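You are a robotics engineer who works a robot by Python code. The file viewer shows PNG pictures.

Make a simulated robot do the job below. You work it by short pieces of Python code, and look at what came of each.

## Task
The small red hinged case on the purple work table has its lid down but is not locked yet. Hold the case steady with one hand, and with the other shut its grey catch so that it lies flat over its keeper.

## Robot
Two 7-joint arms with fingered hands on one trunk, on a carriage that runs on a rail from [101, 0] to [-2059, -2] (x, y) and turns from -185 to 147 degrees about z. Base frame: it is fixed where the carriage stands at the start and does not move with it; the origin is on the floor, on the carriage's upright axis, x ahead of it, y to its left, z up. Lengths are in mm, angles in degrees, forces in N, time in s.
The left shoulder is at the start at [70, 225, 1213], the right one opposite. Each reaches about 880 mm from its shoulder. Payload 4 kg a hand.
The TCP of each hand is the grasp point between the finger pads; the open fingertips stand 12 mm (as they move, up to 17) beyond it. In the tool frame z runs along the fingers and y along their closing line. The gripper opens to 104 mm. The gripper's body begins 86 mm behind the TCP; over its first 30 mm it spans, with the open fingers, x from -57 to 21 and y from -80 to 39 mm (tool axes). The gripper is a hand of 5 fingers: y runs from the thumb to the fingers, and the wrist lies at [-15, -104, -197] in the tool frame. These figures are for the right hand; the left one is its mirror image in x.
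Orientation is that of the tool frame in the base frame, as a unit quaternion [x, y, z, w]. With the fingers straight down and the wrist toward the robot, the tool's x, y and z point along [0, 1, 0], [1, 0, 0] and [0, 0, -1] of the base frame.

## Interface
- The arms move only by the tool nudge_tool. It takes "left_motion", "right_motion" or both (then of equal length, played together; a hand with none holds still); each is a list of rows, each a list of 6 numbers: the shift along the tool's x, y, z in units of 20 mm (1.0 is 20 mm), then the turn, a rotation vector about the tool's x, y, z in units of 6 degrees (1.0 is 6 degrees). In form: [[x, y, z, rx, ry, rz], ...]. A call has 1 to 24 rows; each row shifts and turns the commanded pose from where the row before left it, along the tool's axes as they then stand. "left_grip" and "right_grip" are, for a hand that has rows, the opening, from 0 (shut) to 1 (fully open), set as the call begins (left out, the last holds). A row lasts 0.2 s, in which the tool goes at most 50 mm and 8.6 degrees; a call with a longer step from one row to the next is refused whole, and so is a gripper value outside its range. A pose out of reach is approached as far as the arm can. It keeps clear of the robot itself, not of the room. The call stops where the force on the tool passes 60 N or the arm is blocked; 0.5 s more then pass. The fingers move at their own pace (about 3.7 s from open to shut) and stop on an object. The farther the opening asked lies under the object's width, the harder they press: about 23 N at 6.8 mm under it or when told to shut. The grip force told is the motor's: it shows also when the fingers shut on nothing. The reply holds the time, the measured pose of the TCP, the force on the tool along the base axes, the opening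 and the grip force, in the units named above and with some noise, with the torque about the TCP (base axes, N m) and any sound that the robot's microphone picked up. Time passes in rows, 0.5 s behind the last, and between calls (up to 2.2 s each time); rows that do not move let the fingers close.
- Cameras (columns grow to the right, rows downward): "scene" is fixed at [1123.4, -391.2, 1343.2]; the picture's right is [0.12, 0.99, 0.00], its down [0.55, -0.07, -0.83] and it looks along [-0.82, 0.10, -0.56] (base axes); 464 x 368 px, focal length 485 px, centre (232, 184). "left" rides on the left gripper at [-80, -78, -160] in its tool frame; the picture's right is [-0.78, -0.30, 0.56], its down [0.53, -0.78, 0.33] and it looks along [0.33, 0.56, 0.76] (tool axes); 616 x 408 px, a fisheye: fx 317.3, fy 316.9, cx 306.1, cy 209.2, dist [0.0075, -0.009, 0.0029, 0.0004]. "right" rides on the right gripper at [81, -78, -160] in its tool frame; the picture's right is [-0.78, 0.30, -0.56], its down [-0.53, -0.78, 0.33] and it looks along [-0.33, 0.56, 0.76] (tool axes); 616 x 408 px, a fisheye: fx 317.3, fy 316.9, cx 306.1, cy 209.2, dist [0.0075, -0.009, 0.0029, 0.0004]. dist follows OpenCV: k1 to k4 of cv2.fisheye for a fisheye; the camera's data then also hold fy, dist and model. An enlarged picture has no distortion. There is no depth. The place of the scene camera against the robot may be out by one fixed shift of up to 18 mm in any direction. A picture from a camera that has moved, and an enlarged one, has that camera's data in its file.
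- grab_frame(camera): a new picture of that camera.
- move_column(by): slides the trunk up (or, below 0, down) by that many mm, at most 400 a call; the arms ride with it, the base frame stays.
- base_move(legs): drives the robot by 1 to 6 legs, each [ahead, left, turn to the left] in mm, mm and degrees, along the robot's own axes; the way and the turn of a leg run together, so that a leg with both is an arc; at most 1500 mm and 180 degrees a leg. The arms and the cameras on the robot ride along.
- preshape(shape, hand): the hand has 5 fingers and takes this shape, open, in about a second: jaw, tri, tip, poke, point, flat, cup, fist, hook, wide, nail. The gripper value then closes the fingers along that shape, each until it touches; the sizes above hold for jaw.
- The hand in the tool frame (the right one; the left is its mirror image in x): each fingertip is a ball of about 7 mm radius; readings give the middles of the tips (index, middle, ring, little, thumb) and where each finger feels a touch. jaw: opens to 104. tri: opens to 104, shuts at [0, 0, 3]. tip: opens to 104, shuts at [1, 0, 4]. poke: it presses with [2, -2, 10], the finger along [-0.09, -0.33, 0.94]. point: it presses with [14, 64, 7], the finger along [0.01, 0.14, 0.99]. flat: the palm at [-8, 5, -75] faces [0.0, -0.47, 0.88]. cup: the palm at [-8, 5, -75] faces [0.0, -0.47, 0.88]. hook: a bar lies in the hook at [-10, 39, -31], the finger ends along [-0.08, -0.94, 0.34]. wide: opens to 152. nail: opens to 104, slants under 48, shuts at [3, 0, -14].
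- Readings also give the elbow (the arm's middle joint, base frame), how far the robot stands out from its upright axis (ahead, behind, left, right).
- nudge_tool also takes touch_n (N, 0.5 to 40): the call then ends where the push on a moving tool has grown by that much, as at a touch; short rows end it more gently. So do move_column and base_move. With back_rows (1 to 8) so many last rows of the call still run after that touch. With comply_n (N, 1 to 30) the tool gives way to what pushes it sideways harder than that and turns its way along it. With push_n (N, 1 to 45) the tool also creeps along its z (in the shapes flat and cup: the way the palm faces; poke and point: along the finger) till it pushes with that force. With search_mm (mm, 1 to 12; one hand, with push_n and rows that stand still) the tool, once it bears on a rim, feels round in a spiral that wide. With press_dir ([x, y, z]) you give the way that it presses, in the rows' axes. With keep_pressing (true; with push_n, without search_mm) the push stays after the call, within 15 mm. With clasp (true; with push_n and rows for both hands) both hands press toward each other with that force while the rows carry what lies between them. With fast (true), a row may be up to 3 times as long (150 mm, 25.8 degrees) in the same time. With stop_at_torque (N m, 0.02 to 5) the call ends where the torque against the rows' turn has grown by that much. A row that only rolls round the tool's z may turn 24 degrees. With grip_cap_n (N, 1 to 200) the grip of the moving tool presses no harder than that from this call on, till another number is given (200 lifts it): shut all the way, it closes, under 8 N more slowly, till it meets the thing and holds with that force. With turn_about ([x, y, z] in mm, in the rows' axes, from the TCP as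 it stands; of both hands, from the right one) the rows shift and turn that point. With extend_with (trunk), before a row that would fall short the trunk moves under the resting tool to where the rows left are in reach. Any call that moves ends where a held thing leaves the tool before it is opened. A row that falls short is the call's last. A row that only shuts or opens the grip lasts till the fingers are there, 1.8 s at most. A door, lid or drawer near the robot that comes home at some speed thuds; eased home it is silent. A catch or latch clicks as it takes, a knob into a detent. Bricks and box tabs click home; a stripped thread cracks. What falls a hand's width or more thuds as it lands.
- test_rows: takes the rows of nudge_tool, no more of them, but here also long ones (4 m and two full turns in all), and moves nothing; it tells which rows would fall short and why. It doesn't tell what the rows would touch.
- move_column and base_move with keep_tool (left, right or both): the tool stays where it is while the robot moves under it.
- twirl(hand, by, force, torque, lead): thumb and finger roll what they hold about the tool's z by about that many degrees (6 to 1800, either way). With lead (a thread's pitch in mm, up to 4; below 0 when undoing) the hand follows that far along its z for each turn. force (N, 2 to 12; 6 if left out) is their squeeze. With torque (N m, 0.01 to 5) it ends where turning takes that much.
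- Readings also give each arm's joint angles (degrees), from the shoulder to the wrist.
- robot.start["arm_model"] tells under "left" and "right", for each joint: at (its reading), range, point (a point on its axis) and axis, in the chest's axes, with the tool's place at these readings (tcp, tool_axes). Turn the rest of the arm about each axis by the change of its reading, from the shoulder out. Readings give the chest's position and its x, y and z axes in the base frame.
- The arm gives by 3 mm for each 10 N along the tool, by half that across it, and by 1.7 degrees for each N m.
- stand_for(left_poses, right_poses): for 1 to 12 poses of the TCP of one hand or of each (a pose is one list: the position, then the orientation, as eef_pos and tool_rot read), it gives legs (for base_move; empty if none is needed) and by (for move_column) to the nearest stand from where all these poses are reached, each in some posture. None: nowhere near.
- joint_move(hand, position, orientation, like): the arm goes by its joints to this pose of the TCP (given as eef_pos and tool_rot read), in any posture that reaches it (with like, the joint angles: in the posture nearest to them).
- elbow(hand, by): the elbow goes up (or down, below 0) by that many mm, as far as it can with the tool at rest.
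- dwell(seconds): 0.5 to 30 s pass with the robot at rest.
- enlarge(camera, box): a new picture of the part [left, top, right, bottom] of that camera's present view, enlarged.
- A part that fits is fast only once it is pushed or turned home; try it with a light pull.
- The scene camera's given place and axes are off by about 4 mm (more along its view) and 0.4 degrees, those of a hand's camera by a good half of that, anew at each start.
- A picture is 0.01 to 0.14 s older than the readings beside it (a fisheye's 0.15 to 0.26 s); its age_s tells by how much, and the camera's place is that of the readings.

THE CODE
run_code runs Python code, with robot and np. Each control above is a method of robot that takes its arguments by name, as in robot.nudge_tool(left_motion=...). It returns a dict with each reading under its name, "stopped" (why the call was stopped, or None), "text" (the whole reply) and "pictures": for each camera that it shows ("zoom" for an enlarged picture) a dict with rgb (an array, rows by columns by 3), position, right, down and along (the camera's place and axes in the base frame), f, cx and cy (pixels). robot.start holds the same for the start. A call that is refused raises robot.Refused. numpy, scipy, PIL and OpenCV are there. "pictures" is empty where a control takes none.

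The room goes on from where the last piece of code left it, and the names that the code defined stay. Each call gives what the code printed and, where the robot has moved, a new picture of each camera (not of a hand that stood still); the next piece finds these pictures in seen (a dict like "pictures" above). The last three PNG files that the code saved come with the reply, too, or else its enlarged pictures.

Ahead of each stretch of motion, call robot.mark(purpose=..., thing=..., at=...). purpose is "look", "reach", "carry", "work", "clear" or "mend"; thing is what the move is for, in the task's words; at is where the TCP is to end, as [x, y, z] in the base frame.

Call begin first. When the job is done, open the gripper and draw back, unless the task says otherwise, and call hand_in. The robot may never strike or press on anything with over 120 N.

Request:
begin()

```text
The code runs in /workdir/runs/start0.
clock: 0.0
left_eef_pos: [617.9, -90.1, 1049.5]
left_tool_rot: [0.707, 0.707, 0.0, -0.001]
left_wrist_force: [0.4, -0.2, 0.7]
left_moment: [0.03, 0.01, 0.0]
left_gripper_width: 103.8
left_finger_force: 0.1
left_shape: jaw
left_fingertips: [[-6.2, 58.8, 3.0], [11.3, 59.4, 3.8], [28.3, 60.4, -0.8], [43.1, 57.4, -19.1], [-0.3, -58.8, 2.1]]
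left_joint angles: [98.6, 3.5, -95.9, 78.3, -116.8, 77.7, -100.8]
left_elbow: [408.1, 226.6, 1263.6]
right_eef_pos: [338.7, -434.8, 989.9]
right_tool_rot: [0.707, 0.708, 0.0, 0.0]
right_wrist_force: [0.0, -0.2, 0.1]
right_moment: [0.0, 0.01, -0.04]
right_gripper_width: 103.7
right_finger_force: 0.2
right_shape: jaw
right_fingertips: [[5.5, 57.7, 3.1], [-10.9, 58.8, 4.1], [-27.8, 58.7, 0.2], [-43.0, 57.2, -18.8], [0.2, -59.3, 2.1]]
right_joint angles: [-1.8, 26.7, 49.1, 136.9, -129.6, 114.2, 171.6]
right_elbow: [77.4, -393.1, 915.9]
trunk travel left (down, up): [-708.0, 232.0]
robot x, y, heading: [-2.4, -1.6, -0.1]
stands out: [694.0, 2280.0, 289.0, 498.0]
chest position: [-1.5, -0.2, 1213.7]
chest axes: [[1.0, 0.0, 0.0], [0.0, 1.0, 0.0], [0.0, 0.0, 1.0]]
at 0 s; pictures: scene, right, left
```

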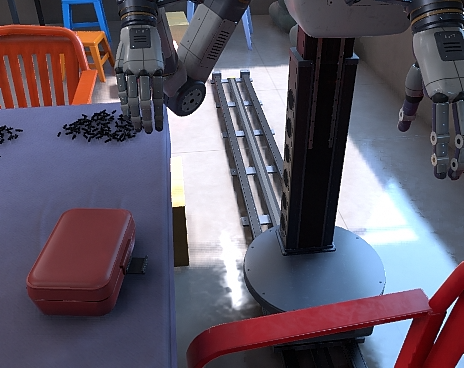

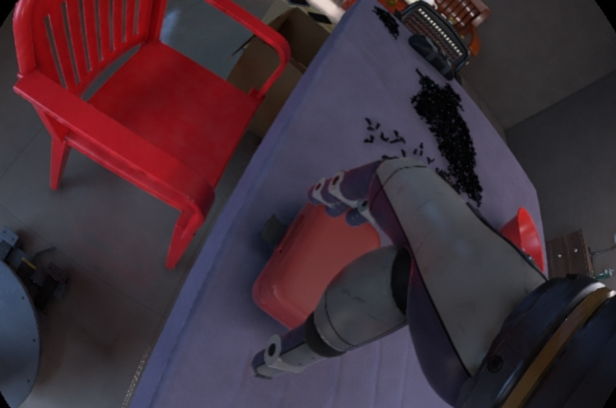

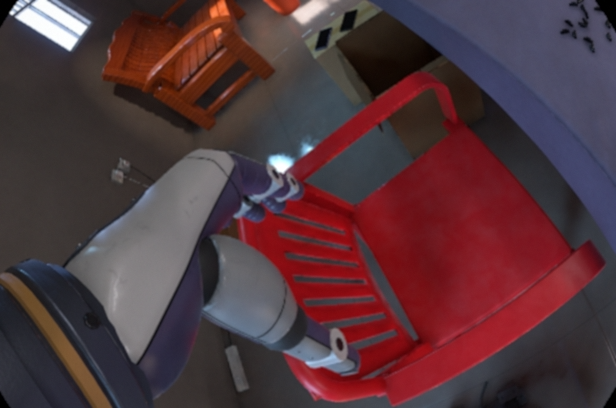

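```python
import numpy as np, pickle
from PIL import Image
print(robot.start.keys())
for k,v in robot.start['pictures'].items():
    print(k,{a:b for a,b in v.items() if a!='rgb'})
print(robot.start['arm_model'])
z1=robot.enlarge(camera='scene',box=[10,190,170,330])
z2=robot.enlarge(camera='scene',box=[100,235,170,295])
z3=robot.enlarge(camera='right',box=[230,180,390,340])
for z in (z1,z2,z3):
    print({a:b for a,b in z['pictures']['zoom'].items() if a!='rgb'}, z['pictures']['zoom']['rgb'].shape)
```

```text
dict_keys(['stopped', 'text', 'clock', 'left_eef_pos', 'left_tool_rot', 'left_wrist_force', 'left_moment', 'left_gripper_width', 'left_finger_force', 'left_shape', 'left_fingertips', 'left_joint angles', 'left_elbow', 'right_eef_pos', 'right_tool_rot', 'right_wrist_force', 'right_moment', 'right_gripper_width', 'right_finger_force', 'right_shape', 'right_fingertips', 'right_joint angles', 'right_elbow', 'trunk travel left (down, up)', 'robot x, y, heading', 'stands out', 'chest position', 'chest axes', 'pictures', 'arm_model'])
scene {'position': array([1123.4, -391.2, 1343.2]), 'right': array([0.1222, 0.9925, 0.    ]), 'down': array([ 0.5519, -0.068 , -0.8312]), 'along': array([-0.8249,  0.1016, -0.556 ]), 'f': 484.9, 'cx': 232.0, 'cy': 184.0, 'age_s': 0.027}
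right {'position': array([ 262.5, -354.7, 1149.2]), 'right': array([ 0.2971, -0.7757,  0.5568]), 'down': array([-0.7775, -0.5351, -0.3305]), 'along': array([ 0.5543, -0.3346, -0.762 ]), 'f': 317.3, 'cx': 306.1, 'cy': 209.2, 'fy': 316.9, 'dist': array([ 0.0075, -0.009 ,  0.0029,  0.0004]), 'model': 'fisheye', 'age_s': 0.208}
left {'position': array([ 540.7, -171.9, 1209.1]), 'right': array([-0.2953, -0.7764, -0.5568]), 'down': array([-0.7764,  0.5346, -0.3337]), 'along': array([ 0.5569,  0.3338, -0.7606]), 'f': 317.3, 'cx': 306.1, 'cy': 209.2, 'fy': 316.9, 'dist': array([ 0.0075, -0.009 ,  0.0029,  0.0004]), 'model': 'fisheye', 'age_s': 0.257}
{'left': {'at': [98.57, 3.54, -95.88, 78.31, -116.84, 77.7, -100.79], 'range': [[-66.0, 170.0], [-23.0, 147.0], [-147.0, 147.0], [2.0, 144.0], [-164.0, 164.0], [-115.0, 115.0], [-172.0, 172.0]], 'point': [[70.0, 155.0, 0.0], [70.0, 225.0, 0.0], [170.6, 231.3, 15.2], [407.1, 226.1, 48.8], [454.2, 133.1, 45.9], [513.9, -75.7, 32.8], [547.0, -75.7, -11.1]], 'axis': [[0.0, -1.0, 0.0], [-0.1491, 0.0, 0.9888], [-0.9869, -0.0618, -0.1488], [0.1421, 0.1022, -0.9846], [-0.2745, 0.9597, 0.06], [0.7844, 0.1874, 0.5913], [-0.6019, -0.0001, 0.7986]], 'slides': [False, False, False, False, False, False, False], 'tcp': [618.4, -90.7, -164.4], 'tool_axes': [[-0.0002, 1.0, -0.0001], [1.0, 0.0002, 0.0001], [0.0001, -0.0001, -1.0]]}, 'right': {'at': [-1.82, 26.72, 49.15, 136.92, -129.62, 114.17, 171.58], 'range': [[-66.0, 170.0], [-23.0, 147.0], [-147.0, 147.0], [2.0, 144.0], [-164.0, 164.0], [-115.0, 115.0], [-172.0, 172.0]], 'point': [[70.0, -155.0, 0.0], [70.0, -225.0, 0.0], [67.1, -270.9, -91.1], [73.6, -391.4, -297.2], [131.5, -421.0, -215.6], [234.8, -450.0, -26.3], [267.9, -450.0, -70.2]], 'axis': [[0.0, -1.0, 0.0], [-0.9995, 0.0, 0.0318], [-0.0284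, -0.4497, -0.8927], [-0.7466, -0.5843, 0.3181], [0.4747, -0.1331, 0.87], [0.1171, 0.9893, 0.0874], [0.6015, -0.0007, -0.7989]], 'slides': [False, False, False, False, False, False, False], 'tcp': [339.2, -435.1, -223.6], 'tool_axes': [[0.0002, 1.0, -0.0007], [1.0, -0.0002, -0.0004], [-0.0004, -0.0007, -1.0]]}}
{'position': array([1123.4, -391.2, 1343.2]), 'right': array([0.1222, 0.9925, 0.    ]), 'down': array([ 0.5519, -0.068 , -0.8312]), 'along': array([-0.8249,  0.1016, -0.556 ]), 'f': 1274.6, 'cx': 605.3, 'cy': -15.8, 'age_s': 0.027} (368, 464, 3)
{'position': array([1123.4, -391.2, 1343.2]), 'right': array([0.1222, 0.9925, 0.    ]), 'down': array([ 0.5519, -0.068 , -0.8312]), 'along': array([-0.8249,  0.1016, -0.556 ]), 'f': 2974.0, 'cx': 826.9, 'cy': -312.8, 'age_s': 0.027} (368, 464, 3)
{'position': array([ 262.5, -354.7, 1149.2]), 'right': array([ 0.2971, -0.7757,  0.5568]), 'down': array([-0.7775, -0.5351, -0.3305]), 'along': array([ 0.5543, -0.3346, -0.762 ]), 'f': 1126.4, 'cx': 292.2, 'cy': 108.5, 'age_s': 0.208} (616, 616, 3)
at 0 s; pictures: 002_zoom.png, 003_zoom.png, 004_zoom.png
```

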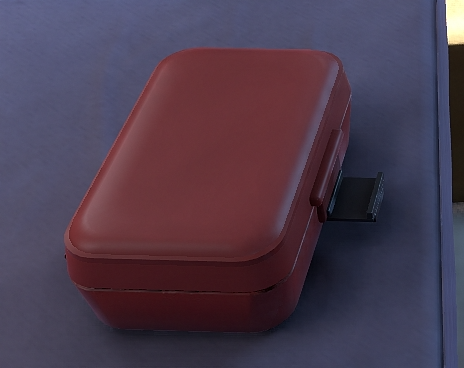

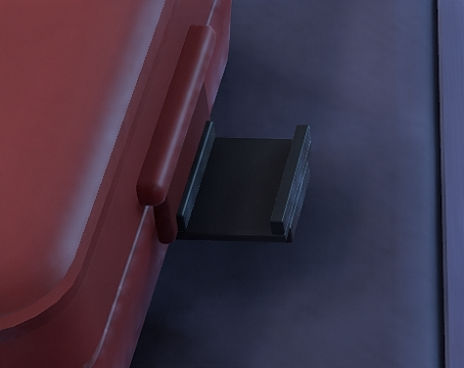

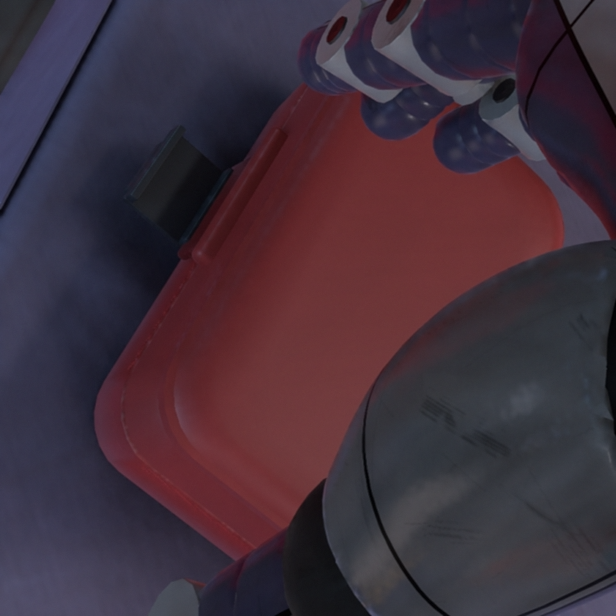

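```python
import cv2
from scipy.spatial.transform import Rotation as R
def ray(p,u,v):
    if p.get('model')=='fisheye':
        K=np.array([[p['f'],0,p['cx']],[0,p['fy'],p['cy']],[0,0,1]])
        x,y=cv2.fisheye.undistortPoints(np.array([[[u,v]]],float),K,np.array(p['dist'],float))[0,0]
    else:
        x,y=(u-p['cx'])/p['f'],(v-p['cy'])/p.get('fy',p['f'])
    d=p['along']+x*p['right']+y*p['down']
    return np.array(p['position'],float),d/np.linalg.norm(d)
def proj(p,X):
    X=np.atleast_2d(X)-p['position']
    c=np.stack([X@p['right'],X@p['down'],X@p['along']],1)
    if p.get('model')=='fisheye':
        K=np.array([[p['f'],0,p['cx']],[0,p['fy'],p['cy']],[0,0,1]])
        return cv2.fisheye.distortPoints((c[:,:2]/c[:,2:])[None],K,np.array(p['dist'],float))[0]
    return c[:,:2]/c[:,2:]*p['f']+[p['cx'],p['cy']]
def tri(rays):
    A=np.zeros((3,3));b=np.zeros(3)
    for o,d in rays:
        M=np.eye(3)-np.outer(d,d);A+=M;b+=M@o
    X=np.linalg.solve(A,b)
    return X,[float(np.linalg.norm(np.cross(X-o,d))) for o,d in rays]
def onz(p,u,v,z):
    o,d=ray(p,u,v);return o+d*(z-o[2])/d[2]
def save(p,name,s=2,g=0.65):
    im=(255*(p['rgb']/255.)**g).astype(np.uint8)
    Image.fromarray(im).resize((int(im.shape[1]*s),int(im.shape[0]*s)),Image.BICUBIC).save(name)
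S1=z1['pictures']['zoom'];S2=z2['pictures']['zoom'];R1=z3['pictures']['zoom']
R2=robot.enlarge(camera='right',box=[245,195,325,275])['pictures']['zoom']
R3=robot.enlarge(camera='right',box=[180,20,500,400])['pictures']['zoom']
save(S2,'a.png');save(R2,'b.png',1.5);save(S1,'c.png',2)
```

```text
at 0 s; pictures: a.png, b.png, c.png
```

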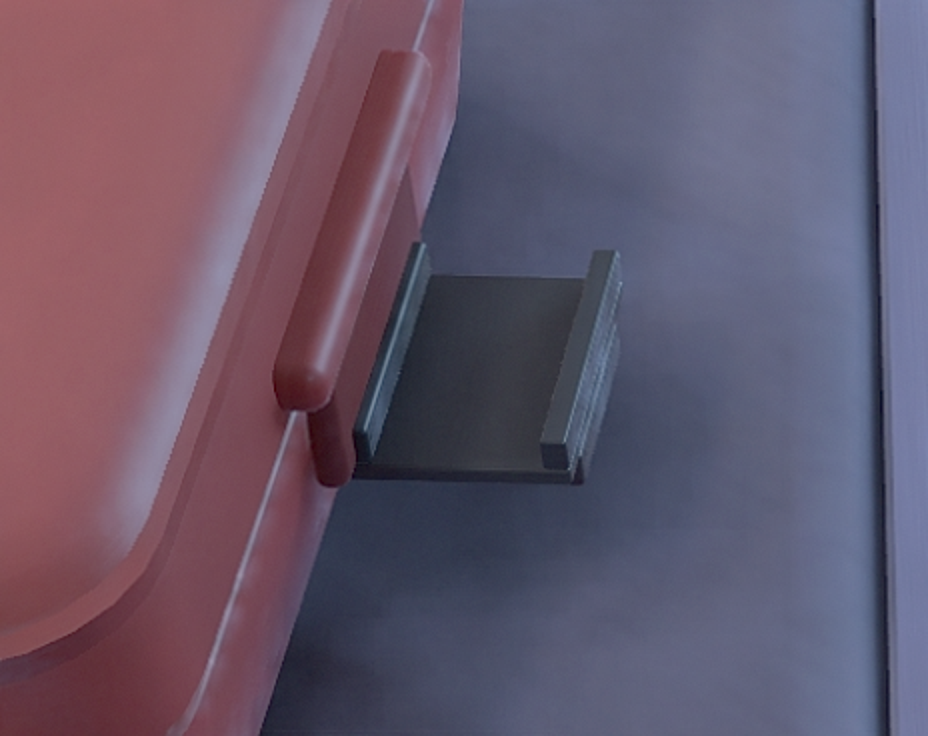

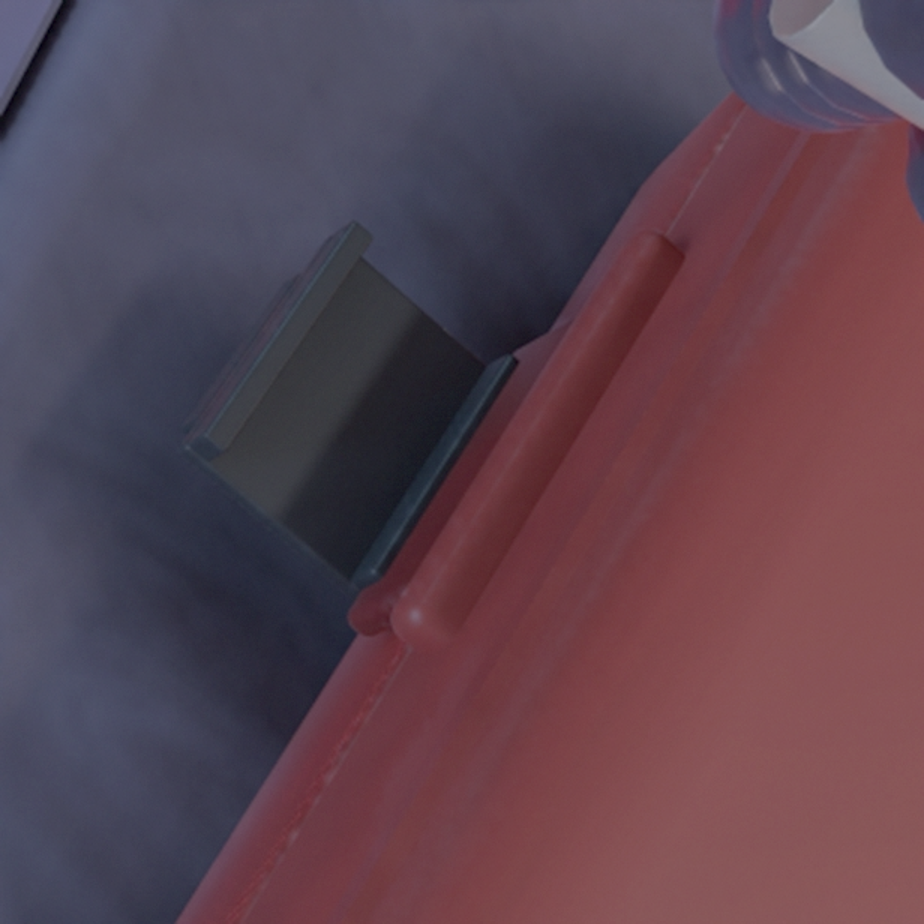

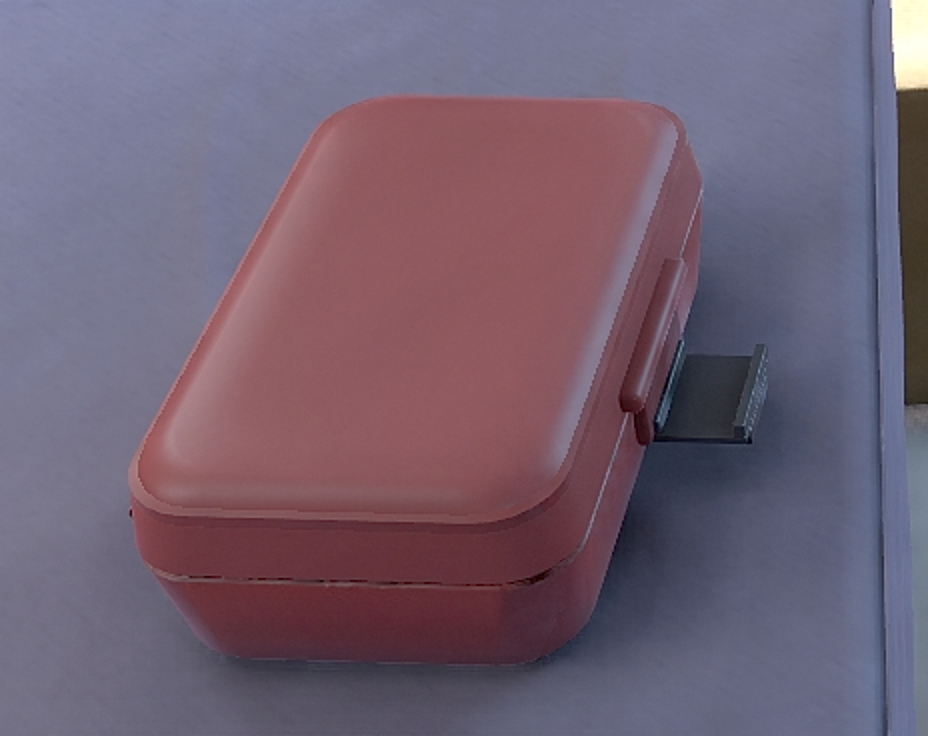

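```python
pairs={'hook+x out':((567,443),(356,221)),'hook+x in':((541,443),(373,236)),'hook-x out':((619,251),(205,433)),'hook-x in':((594,251),(222,449)),
'rib+x':((363,430),(510,357)),'rib-x':((419,243),(368,572)),'keep+x':((303,378),(665,243)),'keep-x':((405,55),(427,617)),
'plate -x inner corner':((430,276),(352,578)), 'plate+x@hook':((545,468),(361,258))}
for k,(a,b) in pairs.items():
    X,e=tri([ray(S2,a[0]/2,a[1]/2),ray(R2,b[0]/1.5,b[1]/1.5)])
    print(k,X.round(1),np.round(e,1))
# calibrate scene with the hands
S0=robot.start['pictures']['scene']
def T(r,h): return np.array(r[h+'_eef_pos'],float),R.from_quat(r[h+'_tool_rot'])
for h in('left','right'):
    p,q=T(robot.start,h)
    tips=p+q.apply(robot.start[h+'_fingertips'])
    print(h,tips.round(1),proj(S0,tips).round(1))
Sa=robot.enlarge(camera='scene',box=[105,80,185,144])['pictures']['zoom']
Sb=robot.enlarge(camera='scene',box=[364,105,464,185])['pictures']['zoom']
def overlay(p,pts,name,s=2,g=0.65,rad=None):
    im=(255*(p['rgb']/255.)**g).astype(np.uint8)
    im=cv2.resize(im,None,fx=s,fy=s,interpolation=cv2.INTER_CUBIC)
    pts=np.atleast_2d(pts)
    for X,uv in zip(pts,proj(p,pts)):
        r=2 if rad is None else int(s*rad*p['f']/((X-p['position'])@p['along']))
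        cv2.circle(im,(int(uv[0]*s),int(uv[1]*s)),r,(0,255,0),1)
    Image.fromarray(im).save(name)
p,q=T(robot.start,'right');overlay(Sa,p+q.apply(robot.start['right_fingertips']),'a.png',rad=7)
p,q=T(robot.start,'left');overlay(Sb,p+q.apply(robot.start['left_fingertips']),'b.png',rad=7)
p,q=T(robot.start,'right');overlay(R3,p+q.apply(robot.start['right_fingertips']),'c.png',rad=7,s=1.5)
```

```text
hook+x out [ 504.5 -473.1  761.8] [6.2 6.2]
hook+x in [ 504.  -476.5  761.7] [5.9 5.9]
hook-x out [ 465.2 -466.6  761.3] [5.9 5.9]
hook-x in [ 464.6 -470.   761.1] [5.6 5.6]
rib+x [ 499.  -501.2  762.7] [6.1 6.1]
rib-x [ 460.1 -495.   761.7] [5.6 5.6]
keep+x [ 512.9 -505.9  786.4] [6.6 6.6]
keep-x [ 446.6 -495.   786. ] [5.8 5.8]
plate -x inner corner [ 460.9 -494.6  756.2] [6.2 6.2]
plate+x@hook [ 503.2 -477.2  756.4] [6.6 6.6]
left [[ 676.7  -96.3 1046.4]
 [ 677.3  -78.8 1045.6]
 [ 678.3  -61.8 1050.3]
 [ 675.3  -47.  1068.6]
 [ 559.1  -90.4 1047.5]] [[436.9 166.9]
 [451.2 166.7]
 [466.5 162.9]
 [481.6 147.1]
 [400.6 120.8]]
right [[ 396.4 -429.2  986.8]
 [ 397.5 -445.6  985.8]
 [ 397.4 -462.5  989.7]
 [ 396.  -477.7 1008.7]
 [ 279.4 -434.7  987.8]] [[154.7 121.5]
 [144.6 122.9]
 [133.9 121.3]
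 [123.  110.7]
 [152.2  92.7]]
at 0 s; pictures: a.png, b.png, c.png
```

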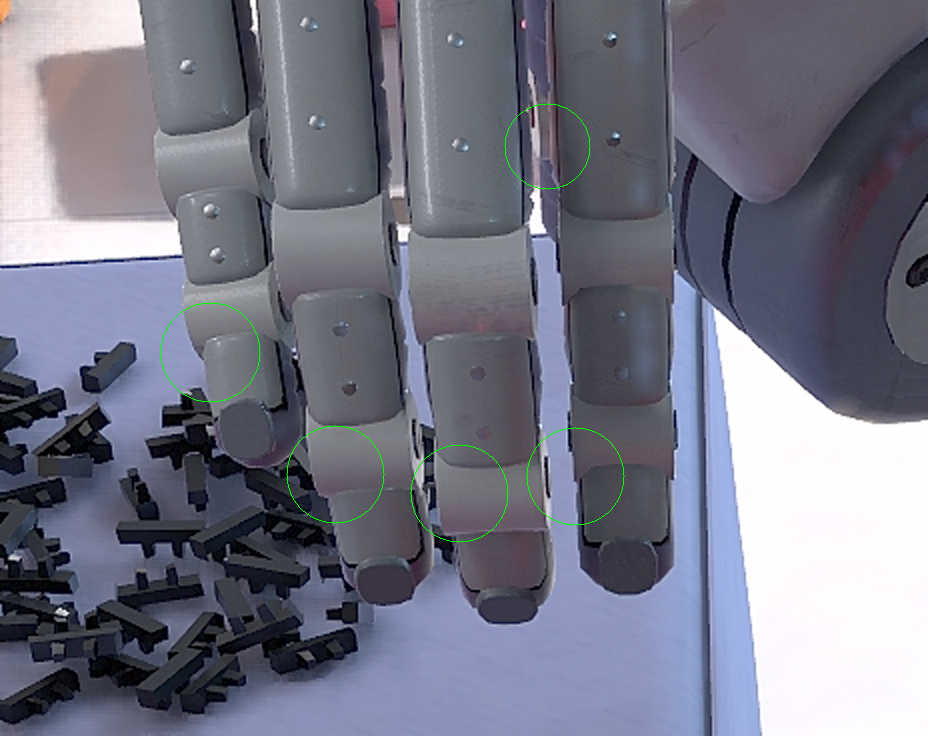

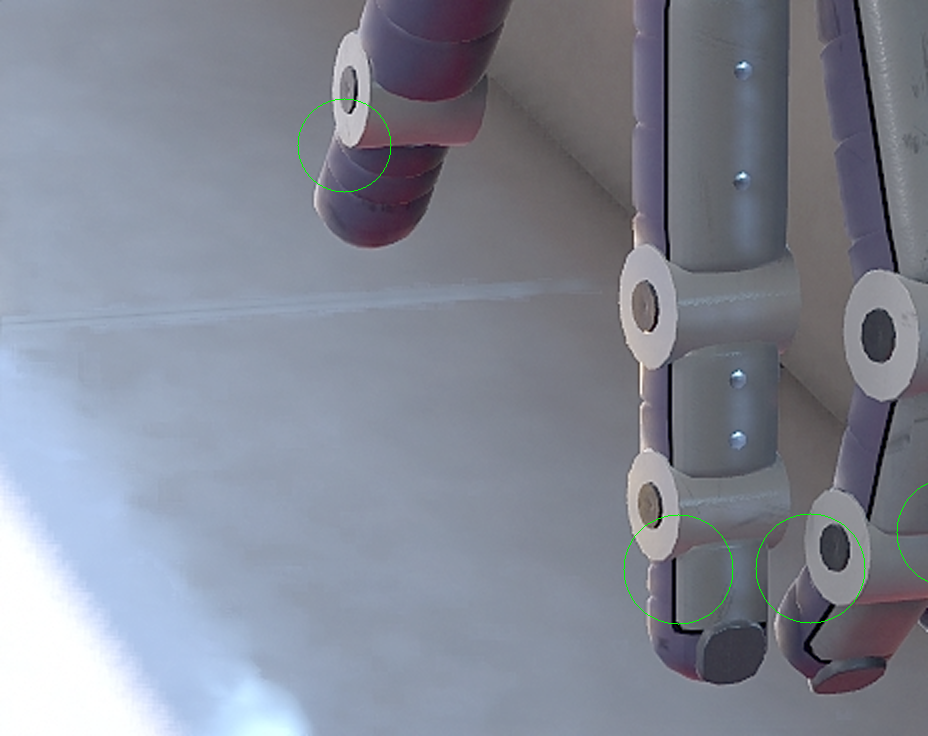

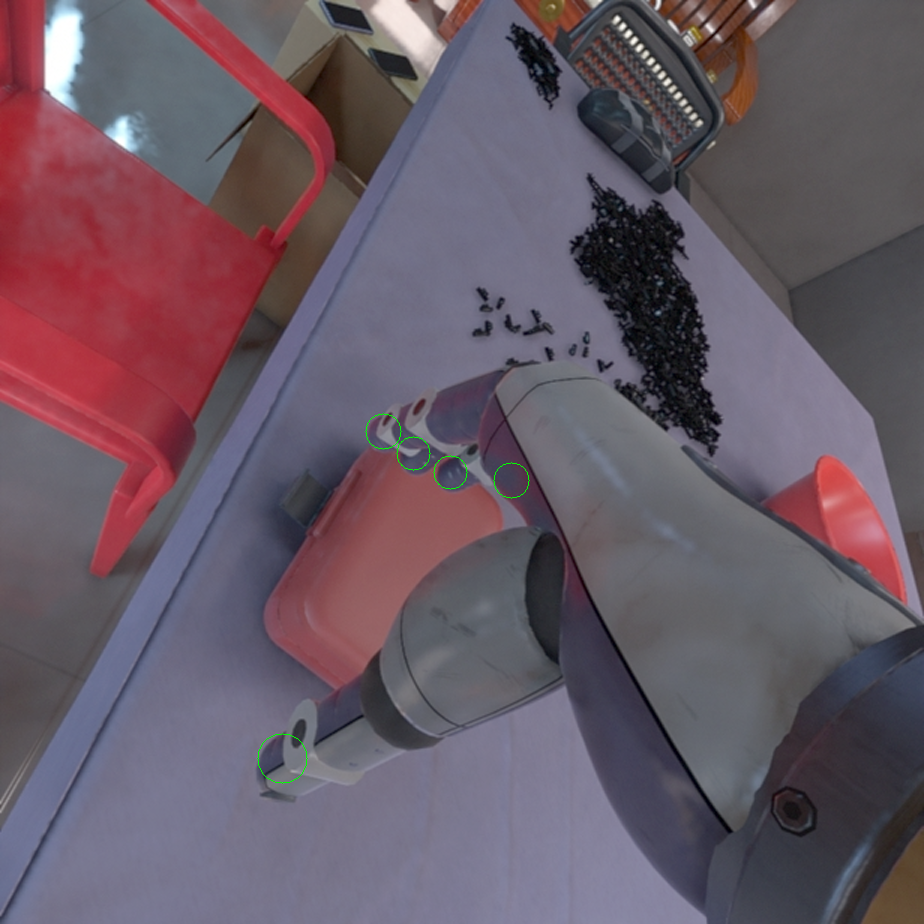

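```python
from scipy.optimize import least_squares
pr,qr=T(robot.start,'right');tr=pr+qr.apply(robot.start['right_fingertips'])
pl,ql=T(robot.start,'left');tl=pl+ql.apply(robot.start['left_fingertips'])
obs=[(Sa,tr[0],(626,542)),(Sa,tr[1],(506,565)),(Sa,tr[2],(383,549)),(Sa,tr[3],(255,414)),(Sb,tl[4],(375,192)),(Sb,tl[0],(706,624)),(Sb,tl[1],(838,626))]
def fix(p,x):
    p=dict(p);r=R.from_rotvec(np.radians(x[3:6]))
    p['position']=p['position']+x[:3]
    for k in('right','down','along'):p[k]=r.apply(p[k])
    return p
def res(x):
    o=[]
    for p,X,uv in obs:
        oo,d=ray(fix(p,x),uv[0]/2,uv[1]/2);o+=list(np.cross(X-oo,d)/1.5)
    for k,(a,b) in list(pairs.items())[:6]:
        (o1,d1),(o2,d2)=ray(fix(S2,x),a[0]/2,a[1]/2),ray(R2,b[0]/1.5,b[1]/1.5)
        n=np.cross(d1,d2);o.append((o1-o2)@n/np.linalg.norm(n)/5)
    return np.r_[o,x[:3]/10,x[3:]/0.3]
sol=least_squares(res,np.zeros(6));xs=sol.x;print(xs.round(2),res(xs).round(1))
for k,(a,b) in pairs.items():
    X,e=tri([ray(fix(S2,xs),a[0]/2,a[1]/2),ray(R2,b[0]/1.5,b[1]/1.5)])
    print(k,X.round(1),np.round(e,1))
save(R1,'a.png',1.5)
Sc=robot.enlarge(camera='scene',box=[0,90,260,368])['pictures']['zoom'];save(Sc,'b.png',2.4)
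save(robot.start['pictures']['left'],'c.png',1.6)
```

```text
[-0.59 -4.19  8.57 -0.28  0.12 -0.01] [ 0.1  0.1 -0.3 -0.1 -0.5  0.2 -0.1 -0.6  0.2 -0.3  0.8  0.4  0.3  0.4
 -0.1 -0.1  0.1  0.3 -0.2 -0.2  0.1 -0.6 -0.5 -0.5 -0.4 -0.5 -0.3 -0.1
 -0.4  0.9 -0.9  0.4 -0. ]
hook+x out [ 500.5 -475.9  768.3] [1.5 1.5]
hook+x in [ 500.1 -479.2  768.3] [1.2 1.2]
hook-x out [ 461.6 -469.3  768.3] [1.3 1.3]
hook-x in [ 461.  -472.6  768.2] [1. 1.]
rib+x [ 495.3 -503.8  769.2] [1.2 1.2]
rib-x [ 456.7 -497.5  768.7] [0.7 0.7]
keep+x [ 509.  -508.6  792.6] [1.6 1.6]
keep-x [ 443.3 -497.5  793. ] [0.9 0.9]
plate -x inner corner [ 457.5 -497.2  763.2] [1.3 1.3]
plate+x@hook [ 499.3 -480.   763. ] [1.9 1.9]
at 0 s; pictures: a.png, b.png, c.png
```

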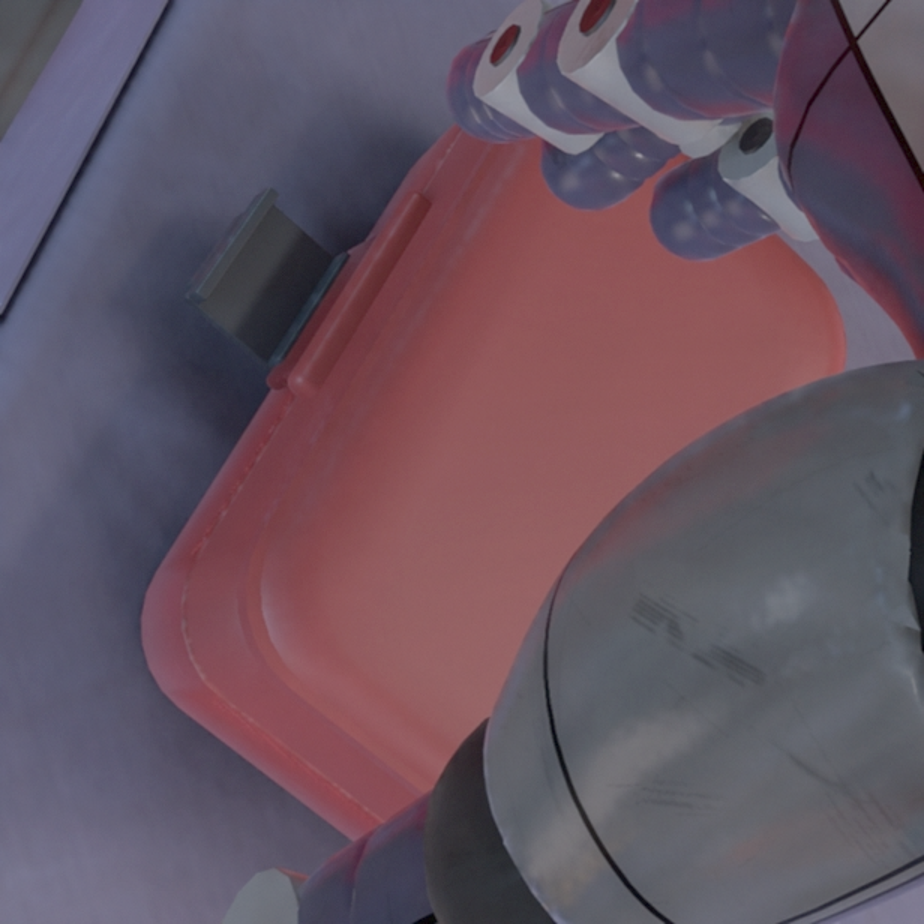

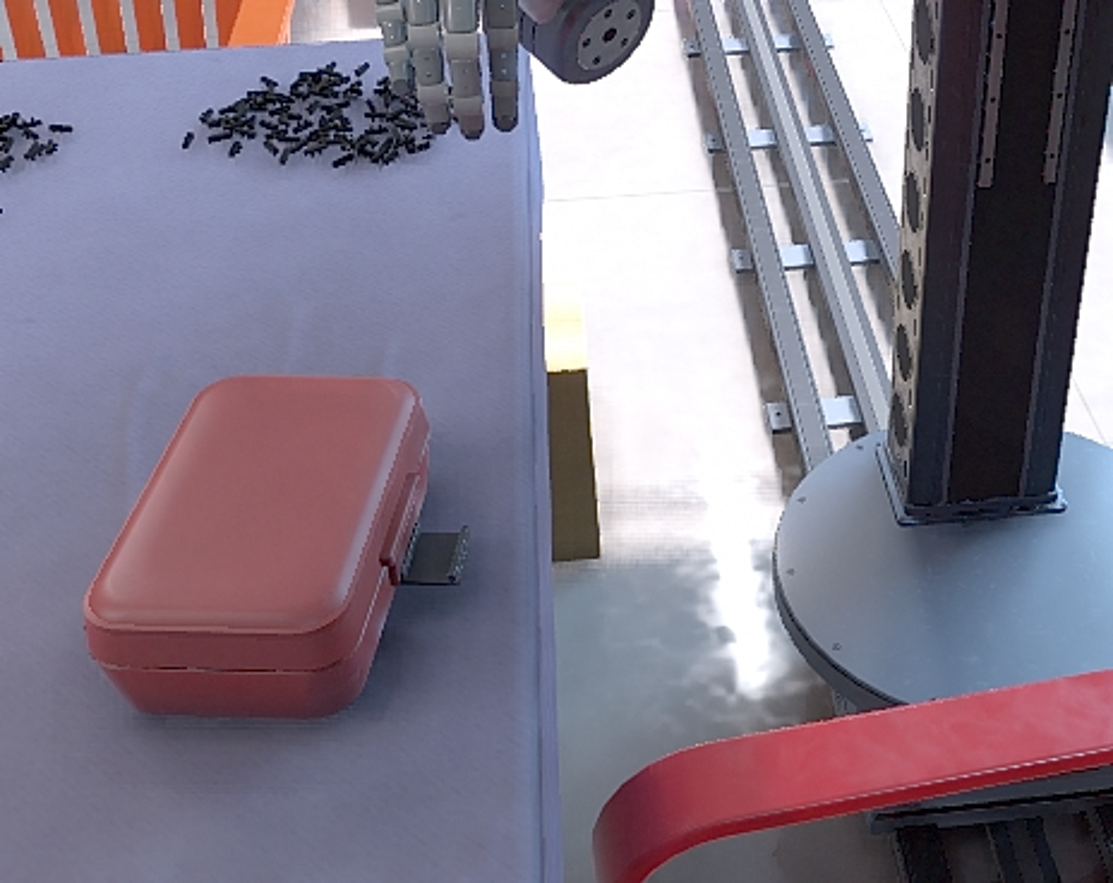

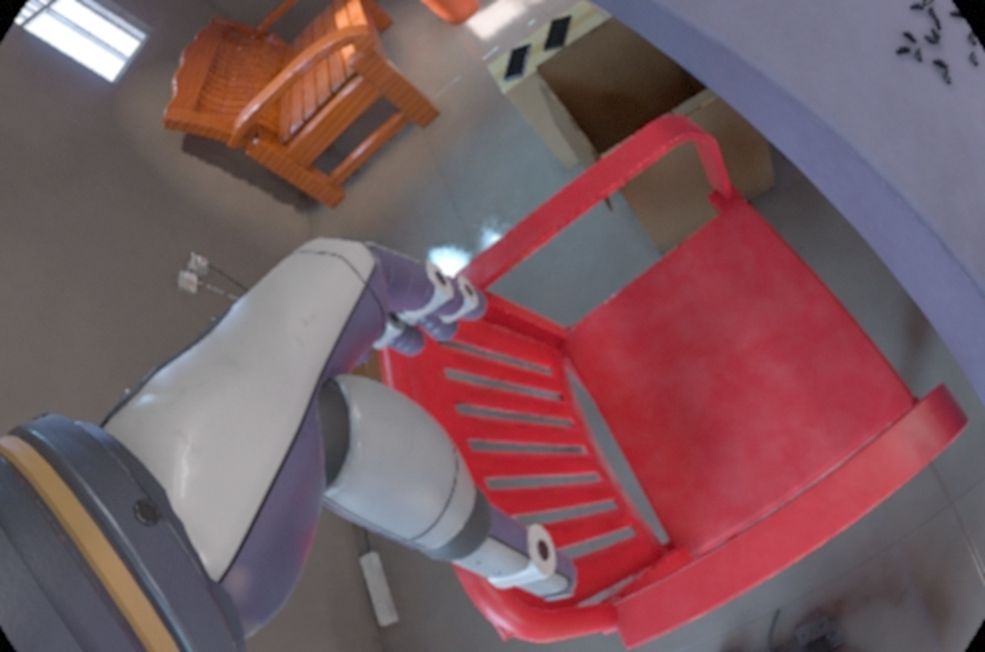

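```python
S1f=fix(S1,xs);S2f=fix(S2,xs);S0f=fix(S0,xs);Scf=fix(Sc,xs)
ang=np.radians(-9.6);U=np.array([np.cos(ang),np.sin(ang),0]);N=np.array([-np.sin(ang),np.cos(ang),0]);Z=np.array([0,0,1.])
O=np.array([476,-500.6,0])
def C(X):X=np.array(X)-O;return np.array([X@U,X@N,X[2]]).round(1)
def W(u,n,z):return O+u*U+n*N+z*Z
print('seam scene')
for z in(780,786):
    print(z,[C(onz(S1f,a/2,b/2,z)) for a,b in[(200,579),(350,583),(480,587),(590,535),(615,460),(697,215),(703,190)]])
    print('  R',[C(onz(R1,a/1.5,b/1.5,z)) for a,b in[(250,470),(200,550),(183,615),(205,680),(300,755),(390,815),(450,150)]])
print('lid rim')
for z in(800,805,810,815):
    print(z,[C(onz(S1f,a/2,b/2,z)) for a,b in[(200,517),(470,523),(570,470),(683,150),(630,100),(390,97),(310,140),(135,460)]])
    print('  R',[C(onz(R1,a/1.5,b/1.5,z)) for a,b in[(243,600),(270,670),(420,790),(300,480),(845,340),(790,245)]])
print('bottom')
for z in(725,735,745):
    print(z,[C(onz(S1f,a/2,b/2,z)) for a,b in[(240,659),(500,665),(590,615)]])
print('table edge')
for z in(725,735,745):
    print(z,[onz(S1f,a/2,b/2,z).round(0) for a,b in[(873,10),(886,720),(890,10),(915,720)]],[onz(R1,a/1.5,b/1.5,z).round(0) for a,b in[(168,2),(2,315),(100,2),(2,175)]])
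L0=robot.start['pictures']['left'];R0=robot.start['pictures']['right']
save(R0,'a.png',1.6);save(S0,'b.png',2)
```

```text
seam scene
780 [array([ 102.9, -116.2,  780. ]), array([102.7, -70.9, 780. ]), array([102.7, -31.7, 780. ]), array([ 80.7,  -4.2, 780. ]), array([ 48.9,  -4.2, 780. ]), array([-72.4,  -4.2, 780. ]), array([-86.4,  -5. , 780. ])]
  R [array([-54.4,  -7.5, 780. ]), array([-78.7,  -7.5, 780. ]), array([-93.7, -12.4, 780. ]), array([-102.6,  -25.2,  780. ]), array([-102.8,  -55.4,  780. ]), array([-100.8,  -83.7,  780. ]), array([ 63.4,  -7.8, 780. ])]
786 [array([ 108.4, -112.8,  786. ]), array([108.1, -67.9, 786. ]), array([108.1, -29.2, 786. ]), array([ 86.4,  -1.9, 786. ]), array([ 54.9,  -2. , 786. ]), array([-65.1,  -1.9, 786. ]), array([-79. ,  -2.8, 786. ])]
  R [array([-57.3,  -5.7, 786. ]), array([-81.2,  -5.6, 786. ]), array([-96. , -10.4, 786. ]), array([-104.8,  -23.1,  786. ]), array([-104.9,  -52.7,  786. ]), array([-103. ,  -80.6,  786. ]), array([ 58.5,  -5.9, 786. ])]
lid rim
800 [array([  97.1, -113.9,  800. ]), array([ 96.3, -33.2, 800. ]), array([ 73.6,  -9.3, 800. ]), array([-83.8,  -9.3, 800. ]), array([-112.4,  -34.9,  800. ]), array([-110.9, -122.7,  800. ]), array([ -84.5, -143.2,  800. ]), array([  74.6, -142.5,  800. ])]
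  R [array([-90. , -16.2, 800. ]), array([-98.9, -30.2, 800. ]), array([-99.1, -77.5, 800. ]), array([-57.9, -13.2, 800. ]), array([  98.7, -144. ,  800. ]), array([ 111.8, -112.4,  800. ])]
805 [array([ 101.8, -110.9,  805. ]), array([101., -31., 805.]), array([ 78.5,  -7.3, 805. ]), array([-77.4,  -7.3, 805. ]), array([-105.7,  -32.7,  805. ]), array([-104.3, -119.7,  805. ]), array([ -78.1, -140. ,  805. ]), array([  79.6, -139.3,  805. ])]
  R [array([-92.1, -14.4, 805. ]), array([-100.8,  -28.3,  805. ]), array([-101. ,  -74.8,  805. ]), array([-60.5, -11.4, 805. ]), array([  93.9, -140.4,  805. ]), array([ 106.8, -109.2,  805. ])]
810 [array([ 106.6, -108. ,  810. ]), array([105.8, -28.8, 810. ]), array([ 83.5,  -5.2, 810. ]), array([-71. ,  -5.3, 810. ]), array([-99.1, -30.5, 810. ]), array([ -97.6, -116.7,  810. ]), array([ -71.7, -136.8,  810. ]), array([  84.5, -136.1,  810. ])]
  R [array([-94.2, -12.6, 810. ]), array([-102.8,  -26.3,  810. ]), array([-103. ,  -72.2,  810. ]), array([-63. ,  -9.7, 810. ]), array([  89.1, -136.7,  810. ]), array([ 101.8, -106.1,  810. ])]
815 [array([ 111.3, -105. ,  815. ]), array([110.5, -26.6, 815. ]), array([ 88.4,  -3.2, 815. ]), array([-64.7,  -3.3, 815. ]), array([-92.5, -28.2, 815. ]), array([ -91. , -113.7,  815. ]), array([ -65.3, -133.6,  815. ]), array([  89.4, -132.9,  815. ])]
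  R [array([-96.2, -10.8, 815. ]), array([-104.7,  -24.3,  815. ]), array([-104.9,  -69.5,  815. ]), array([-65.5,  -7.9, 815. ]), array([  84.4, -133.1,  815. ]), array([  96.9, -102.9,  815. ])]
bottom
725 [array([  85.7, -122.5,  725. ]), array([ 84.8, -39.6, 725. ]), array([ 63.3, -16.3, 725. ])]
735 [array([  94.3, -117.2,  735. ]), array([ 93.3, -35.6, 735. ]), array([ 72.2, -12.7, 735. ])]
745 [array([ 102.8, -111.9,  745. ]), array([101.9, -31.6, 745. ]), array([ 81.1,  -9.1, 745. ])]
table edge
725 [array([ 203., -432.,  725.]), array([ 590., -434.,  725.]), array([ 204., -425.,  725.]), array([ 591., -425.,  725.])] [array([ 563., -437.,  725.]), array([ 447., -437.,  725.]), array([ 549., -419.,  725.]), array([ 483., -419.,  725.])]
735 [array([ 218., -432.,  735.]), array([ 599., -433.,  735.]), array([ 219., -425.,  735.]), array([ 600., -424.,  735.])] [array([ 556., -435.,  735.]), array([ 443., -436.,  735.]), array([ 542., -418.,  735.]), array([ 478., -418.,  735.])]
745 [array([ 232., -431.,  745.]), array([ 607., -432.,  745.]), array([ 233., -424.,  745.]), array([ 608., -424.,  745.])] [array([ 549., -433.,  745.]), array([ 439., -434.,  745.]), array([ 536., -416.,  745.]), array([ 473., -416.,  745.])]
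at 0 s; pictures: a.png, b.png
```

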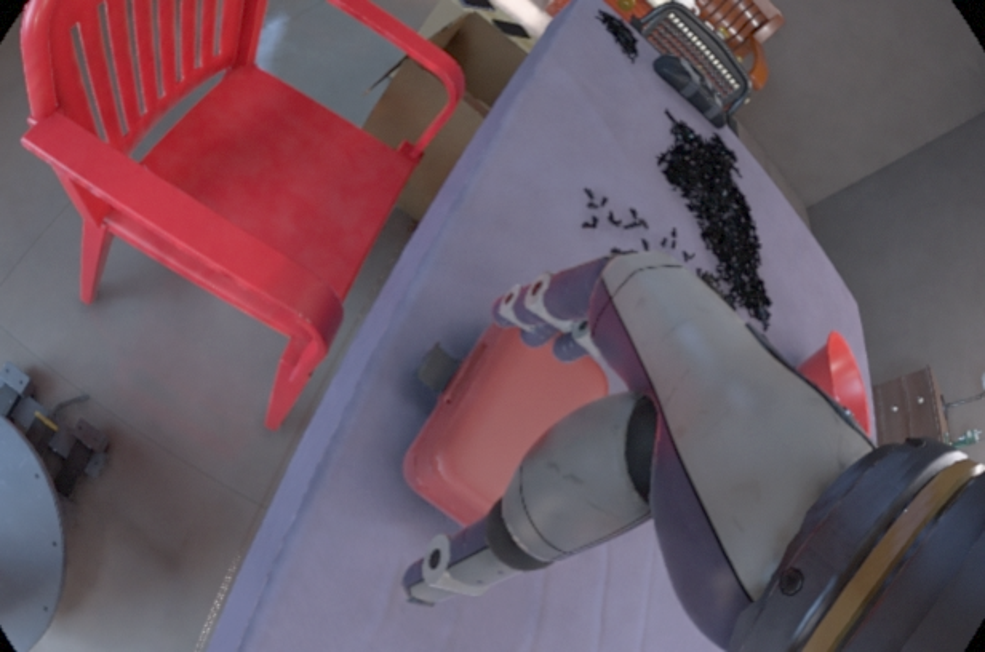

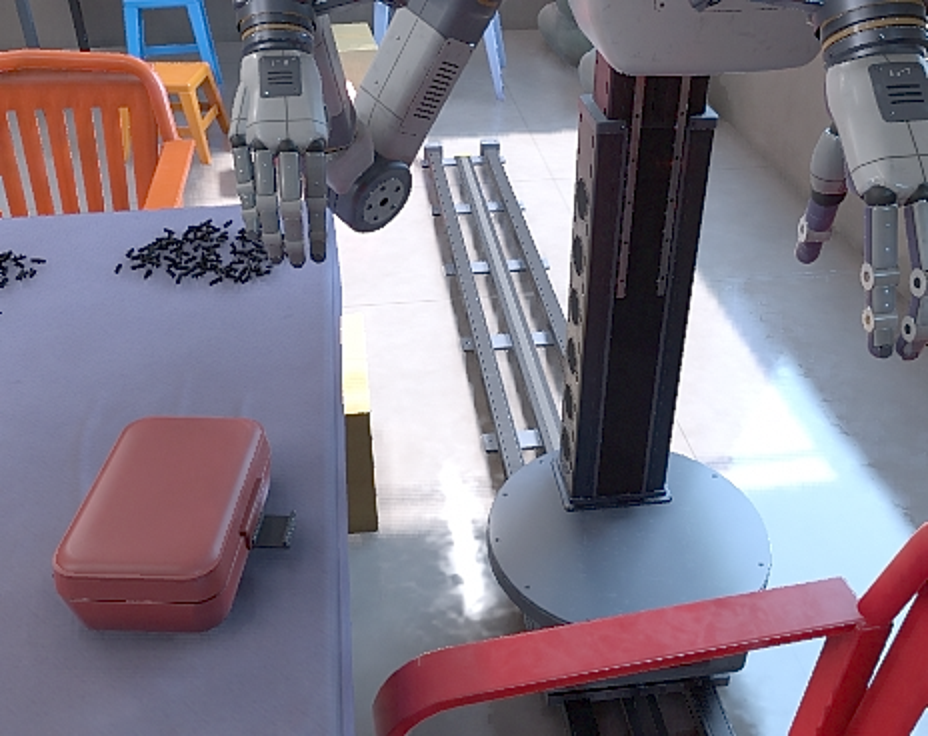

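```python
print('arm rear',tri([ray(S0f,842/2,577/2),ray(R0,22/1.6,138/1.6)]))
print('arm front',tri([ray(S0f,420/2,655/2),ray(R0,303/1.6,320/1.6)]))
AM=robot.start['arm_model']
def fk(h,q,cp,cyaw):
    m=AM[h];Rm=R.identity();t=np.zeros(3);pts=[]
    for i in range(7):
        p=np.array(m['point'][i]);a=np.array(m['axis'][i]);a=a/np.linalg.norm(a)
        pts.append(Rm.apply(p)+t)
        r=R.from_rotvec(a*np.radians(q[i]-m['at'][i]))
        t=t+Rm.apply(p-r.apply(p));Rm=Rm*r
    c=R.from_euler('z',cyaw,degrees=True)
    return c.apply(Rm.apply(m['tcp'])+t)+cp,c*Rm*R.from_matrix(np.array(m['tool_axes']).T),c.apply(np.array(pts))+cp
def ik(h,P,Q,q0,cp,cyaw):
    lo,hi=np.array(AM[h]['range']).T
    def f(q):
        p,r,_=fk(h,q,cp,cyaw)
        return np.r_[p-P,np.degrees((r*Q.inv()).as_rotvec())*4,(q-q0)*0.05]
    s=least_squares(f,np.clip(q0,lo+.1,hi-.1),bounds=(lo,hi),max_nfev=40)
    return s.x,np.linalg.norm(s.fun[:6])
def follow(h,P0,Q0,P1,Q1,q,cp,cyaw,n=10):
    d=(Q1*Q0.inv()).as_rotvec();w=0
    for s in np.linspace(0,1,n+1)[1:]:
        q,e=ik(h,P0+s*(P1-P0),R.from_rotvec(d*s)*Q0,q,cp,cyaw);w=max(w,e)
    return q,e,w
def leftQ(pitch,roll,yaw):
    Q=R.from_matrix(np.array([np.cross(-Z,-N),-Z,-N]).T)
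    return R.from_rotvec(Z*np.radians(yaw))*R.from_rotvec(U*np.radians(pitch))*Q*R.from_euler('z',roll,degrees=True)
def rightQ(yaw):
    f=np.array([np.cos(np.radians(yaw)),np.sin(np.radians(yaw)),0]);l=np.cross(Z,f)
    a=np.arctan2(.47,.88)
    return R.from_matrix(np.array([l,np.cos(a)*f+np.sin(a)*Z,np.sin(a)*f-np.cos(a)*Z]).T)
PALM=np.array([-8,5,-75.]);TIP=np.array([-14,63,0.])
print(rightQ(-25).apply([0,-.47,.88]))
for roll in(0,15,-15):print(roll,leftQ(10,roll,0).as_matrix().T.round(2).tolist())
for bx,turn in[(0,0),(0,-20),(0,-30),(90,-20)]:
    cp=np.array([bx,0,1213.7]);c=R.from_euler('z',turn,degrees=True)
    for pitch,roll,yaw in[(10,0,0),(10,15,10),(10,-15,10)]:
        Q=leftQ(pitch,roll,yaw);P=W(0,22,748)-Q.apply(TIP)
        q,e,w=follow('left',c.apply(pl)+[bx,0,0],c*ql,P,Q,np.array(AM['left']['at']),cp,turn)
        q2,e2=ik('left',W(0,5,785)-Q.apply(TIP),Q,q,cp,turn)
        pts=fk('left',q,cp,turn)[2]
        print(bx,turn,(pitch,roll,yaw),q.round(0),round(w,1),q2.round(0),round(e2,1),'elbow',pts[3].round(0),'wrist',pts[5].round(0))
    Q=rightQ(-25);P=W(-25,-75,815)-Q.apply(PALM)
    q,e,w=follow('right',c.apply(pr)+[bx,0,0],c*qr,P,Q,np.array(AM['right']['at']),cp,turn)
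    pts=fk('right',q,cp,turn)[2]
    print('   R',q.round(0),round(w,1),pts[3].round(0),pts[5].round(0))
```

```text
arm rear (array([486.41524383,  57.26132801, 640.62621146]), [1.4433041664984794, 1.4433041664986415])
arm front (array([ 514.63651072, -365.52167061,  623.468534  ]), [0.18034032344754689, 0.18034032344753567])
[-4.76521392e-18  1.33626880e-18 -9.97647232e-01]
0 [[-0.99, 0.17, -0.0], [0.03, 0.17, -0.98], [-0.16, -0.97, -0.17]]
15 [[-0.94, 0.21, -0.25], [0.28, 0.12, -0.95], [-0.16, -0.97, -0.17]]
-15 [[-0.96, 0.12, 0.25], [-0.23, 0.21, -0.95], [-0.16, -0.97, -0.17]]
0 0 (10, 0, 0) [  53.  -23.  -90.   46. -100.   33.  -39.] 95.8 [  57.  -23.  -90.   49. -100.   34.  -34.] 101.5 elbow [ 315.   74. 1032.] wrist [ 423. -217.  951.]
0 0 (10, 15, 10) [  48.  -23.  -90.   50. -132.   29.  -20.] 83.0 [  51.  -23.  -90.   54. -132.   31.  -16.] 90.2 elbow [ 297.   74. 1010.] wrist [ 381. -226.  935.]
0 0 (10, -15, 10) [ 54. -23. -90.  45. -93.  33. -25.] 103.0 [ 58. -23. -90.  48. -93.  33. -21.] 108.3 elbow [ 318.   74. 1036.] wrist [ 433. -214.  954.]
   R [  -1.    6.   47.   89. -139.   34.  140.] 0.0 [  77. -278.  877.] [ 296. -512.  871.]
0 -20 (10, 0, 0) [ 59. -23. -77.  20. -87.  40. -56.] 0.9 [ 63. -23. -84.  24. -82.  40. -49.] 1.0 elbow [ 338.  -44. 1059.] wrist [ 478. -311.  947.]
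0 -20 (10, 15, 10) [  52.  -17.  -80.   42. -135.   32.  -15.] 0.0 [  55.  -18.  -79.   44. -135.   36.  -13.] 0.0 elbow [ 341.  -10. 1020.] wrist [ 407. -312.  934.]
0 -20 (10, -15, 10) [ 61. -23. -86.  18. -72.  39. -42.] 7.9 [ 65. -23. -90.  22. -70.  40. -36.] 8.0 elbow [ 343.  -46. 1068.] wrist [ 487. -307.  951.]
   R [  11.    6.   20.   78. -149.   30.  148.] 0.0 [  53. -303.  886.] [ 296. -512.  871.]
0 -30 (10, 0, 0) [  55.   -3.  -74.   47. -104.   39.  -34.] 0.0 [  59.   -4.  -74.   48. -105.   42.  -30.] 0.0 elbow [ 400.  -10. 1025.] wrist [ 479. -311.  947.]
0 -30 (10, 15, 10) [  50.   -2.  -75.   58. -146.   38.   -2.] 0.0 [  53.   -4.  -74.   60. -145.   42.   -2.] 0.0 elbow [383.   1. 998.] wrist [ 407. -312.  934.]
0 -30 (10, -15, 10) [ 56.  -4. -71.  42. -98.  41. -23.] 0.0 [  59.   -5.  -71.   44. -100.   43.  -18.] 0.0 elbow [ 396.  -19. 1028.] wrist [ 494. -314.  949.]
   R [  18.    3.    8.   70. -152.   27.  149.] 0.0 [  46. -313.  898.] [ 296. -512.  871.]
90 -20 (10, 0, 0) [  51.  -15.  -80.   49. -115.   39.  -24.] 0.0 [  55.  -17.  -79.   50. -116.   42.  -20.] 0.0 elbow [ 4.350e+02 -1.000e+00  1.015e+03] wrist [ 479. -311.  947.]
90 -20 (10, 15, 10) [  45.  -16.  -82.   57. -155.   41.    4.] 0.0 [  48.  -18.  -81.   58. -153.   45.    4.] 0.0 elbow [411.   4. 989.] wrist [ 407. -312.  934.]
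90 -20 (10, -15, 10) [  52.  -16.  -77.   45. -109.   40.  -12.] 0.0 [  55.  -18.  -77.   46. -110.   42.   -8.] 0.0 elbow [ 432.   -7. 1018.] wrist [ 494. -314.  949.]
   R [  -0.    4.   28.   91. -139.   36.  138.] 0.0 [  83. -272.  875.] [ 296. -512.  871.]
at 0 s; pictures: none, as the robot has not moved
```

```python
last=robot.start
def rows_from(poses):
    out=[]
    for (p0,q0),(p1,q1) in zip(poses[:-1],poses[1:]):
        out.append([float(v) for v in np.r_[q0.inv().apply(p1-p0)/20,np.degrees((q0.inv()*q1).as_rotvec())/6]])
    return out
def ease(n,r=3):
    w=np.array([min(1,(i+1)/r,(n-i)/r) for i in range(n)],float);return np.r_[0,np.cumsum(w)/w.sum()]
def line(P0,Q0,P1,Q1,n):
    d=(Q1*Q0.inv()).as_rotvec()
    return [(P0+s*(P1-P0),R.from_rotvec(d*s)*Q0) for s in ease(n)]
def show(r,hs=('left','right')):
    global last;last=r
    print('t',r['clock'],'stopped',r['stopped'],'chest',r['chest position'],r['robot x, y, heading'])
    for h in hs:
        p,q=T(r,h)
        print(h,p,'F',r[h+'_wrist_force'],'M',r[h+'_moment'],'q',r[h+'_joint angles'],'elbow',r[h+'_elbow'])
        print('  tips(case)',[C(t).tolist() for t in p+q.apply(r[h+'_fingertips'])])
    for k in r:
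        if k not in robot.start:print(k,r[k])
QR=rightQ(-10);PR=W(-30,-75,815+50)-QR.apply(PALM)
print(PR,np.degrees((QR*qr.inv()).magnitude()))
rowsR=rows_from(line(pr,qr,PR,QR,11))
print(robot.test_rows(right_motion=rowsR)['text'])
cp=np.array([0,0,1213.7])
q,e,w=follow('right',pr,qr,PR,QR,np.array(AM['right']['at']),cp,0);print(q.round(),w,fk('right',q,cp,0)[2][3])
for t in(-10,-20,-30,-33):
    q,e=ik('right',PR,QR,q,cp,t);print(t,q.round(),round(e,1),fk('right',q,cp,t)[2][3].round())
```

```text
[ 465.75461625 -567.03785825  796.48880908] 29.82518157987491
every row is in reach
right fingertips at the last pose, as now bent (base frame): [[519.0, -571.0, 821.0], [517.0, -588.0, 820.0], [512.0, -604.0, 824.0], [499.0, -617.0, 840.0], [416.0, -559.0, 767.0]]
[  -0.   10.   51.   93. -126.   53.  127.] 0.016035645158703142 [  81.07175031 -301.9948504   882.06921271]
-10 [   8.    8.   40.   89. -131.   53.  126.] 0.0 [  81. -302.  884.]
-20 [  16.    3.   31.   83. -136.   52.  125.] 0.0 [  80. -301.  892.]
-30 [  23.   -2.   22.   76. -139.   51.  122.] 0.0 [  78. -302.  907.]
-33 [  25.   -3.   20.   73. -140.   50.  121.] 0.0 [  77. -302.  913.]
at 0 s; pictures: scene
```

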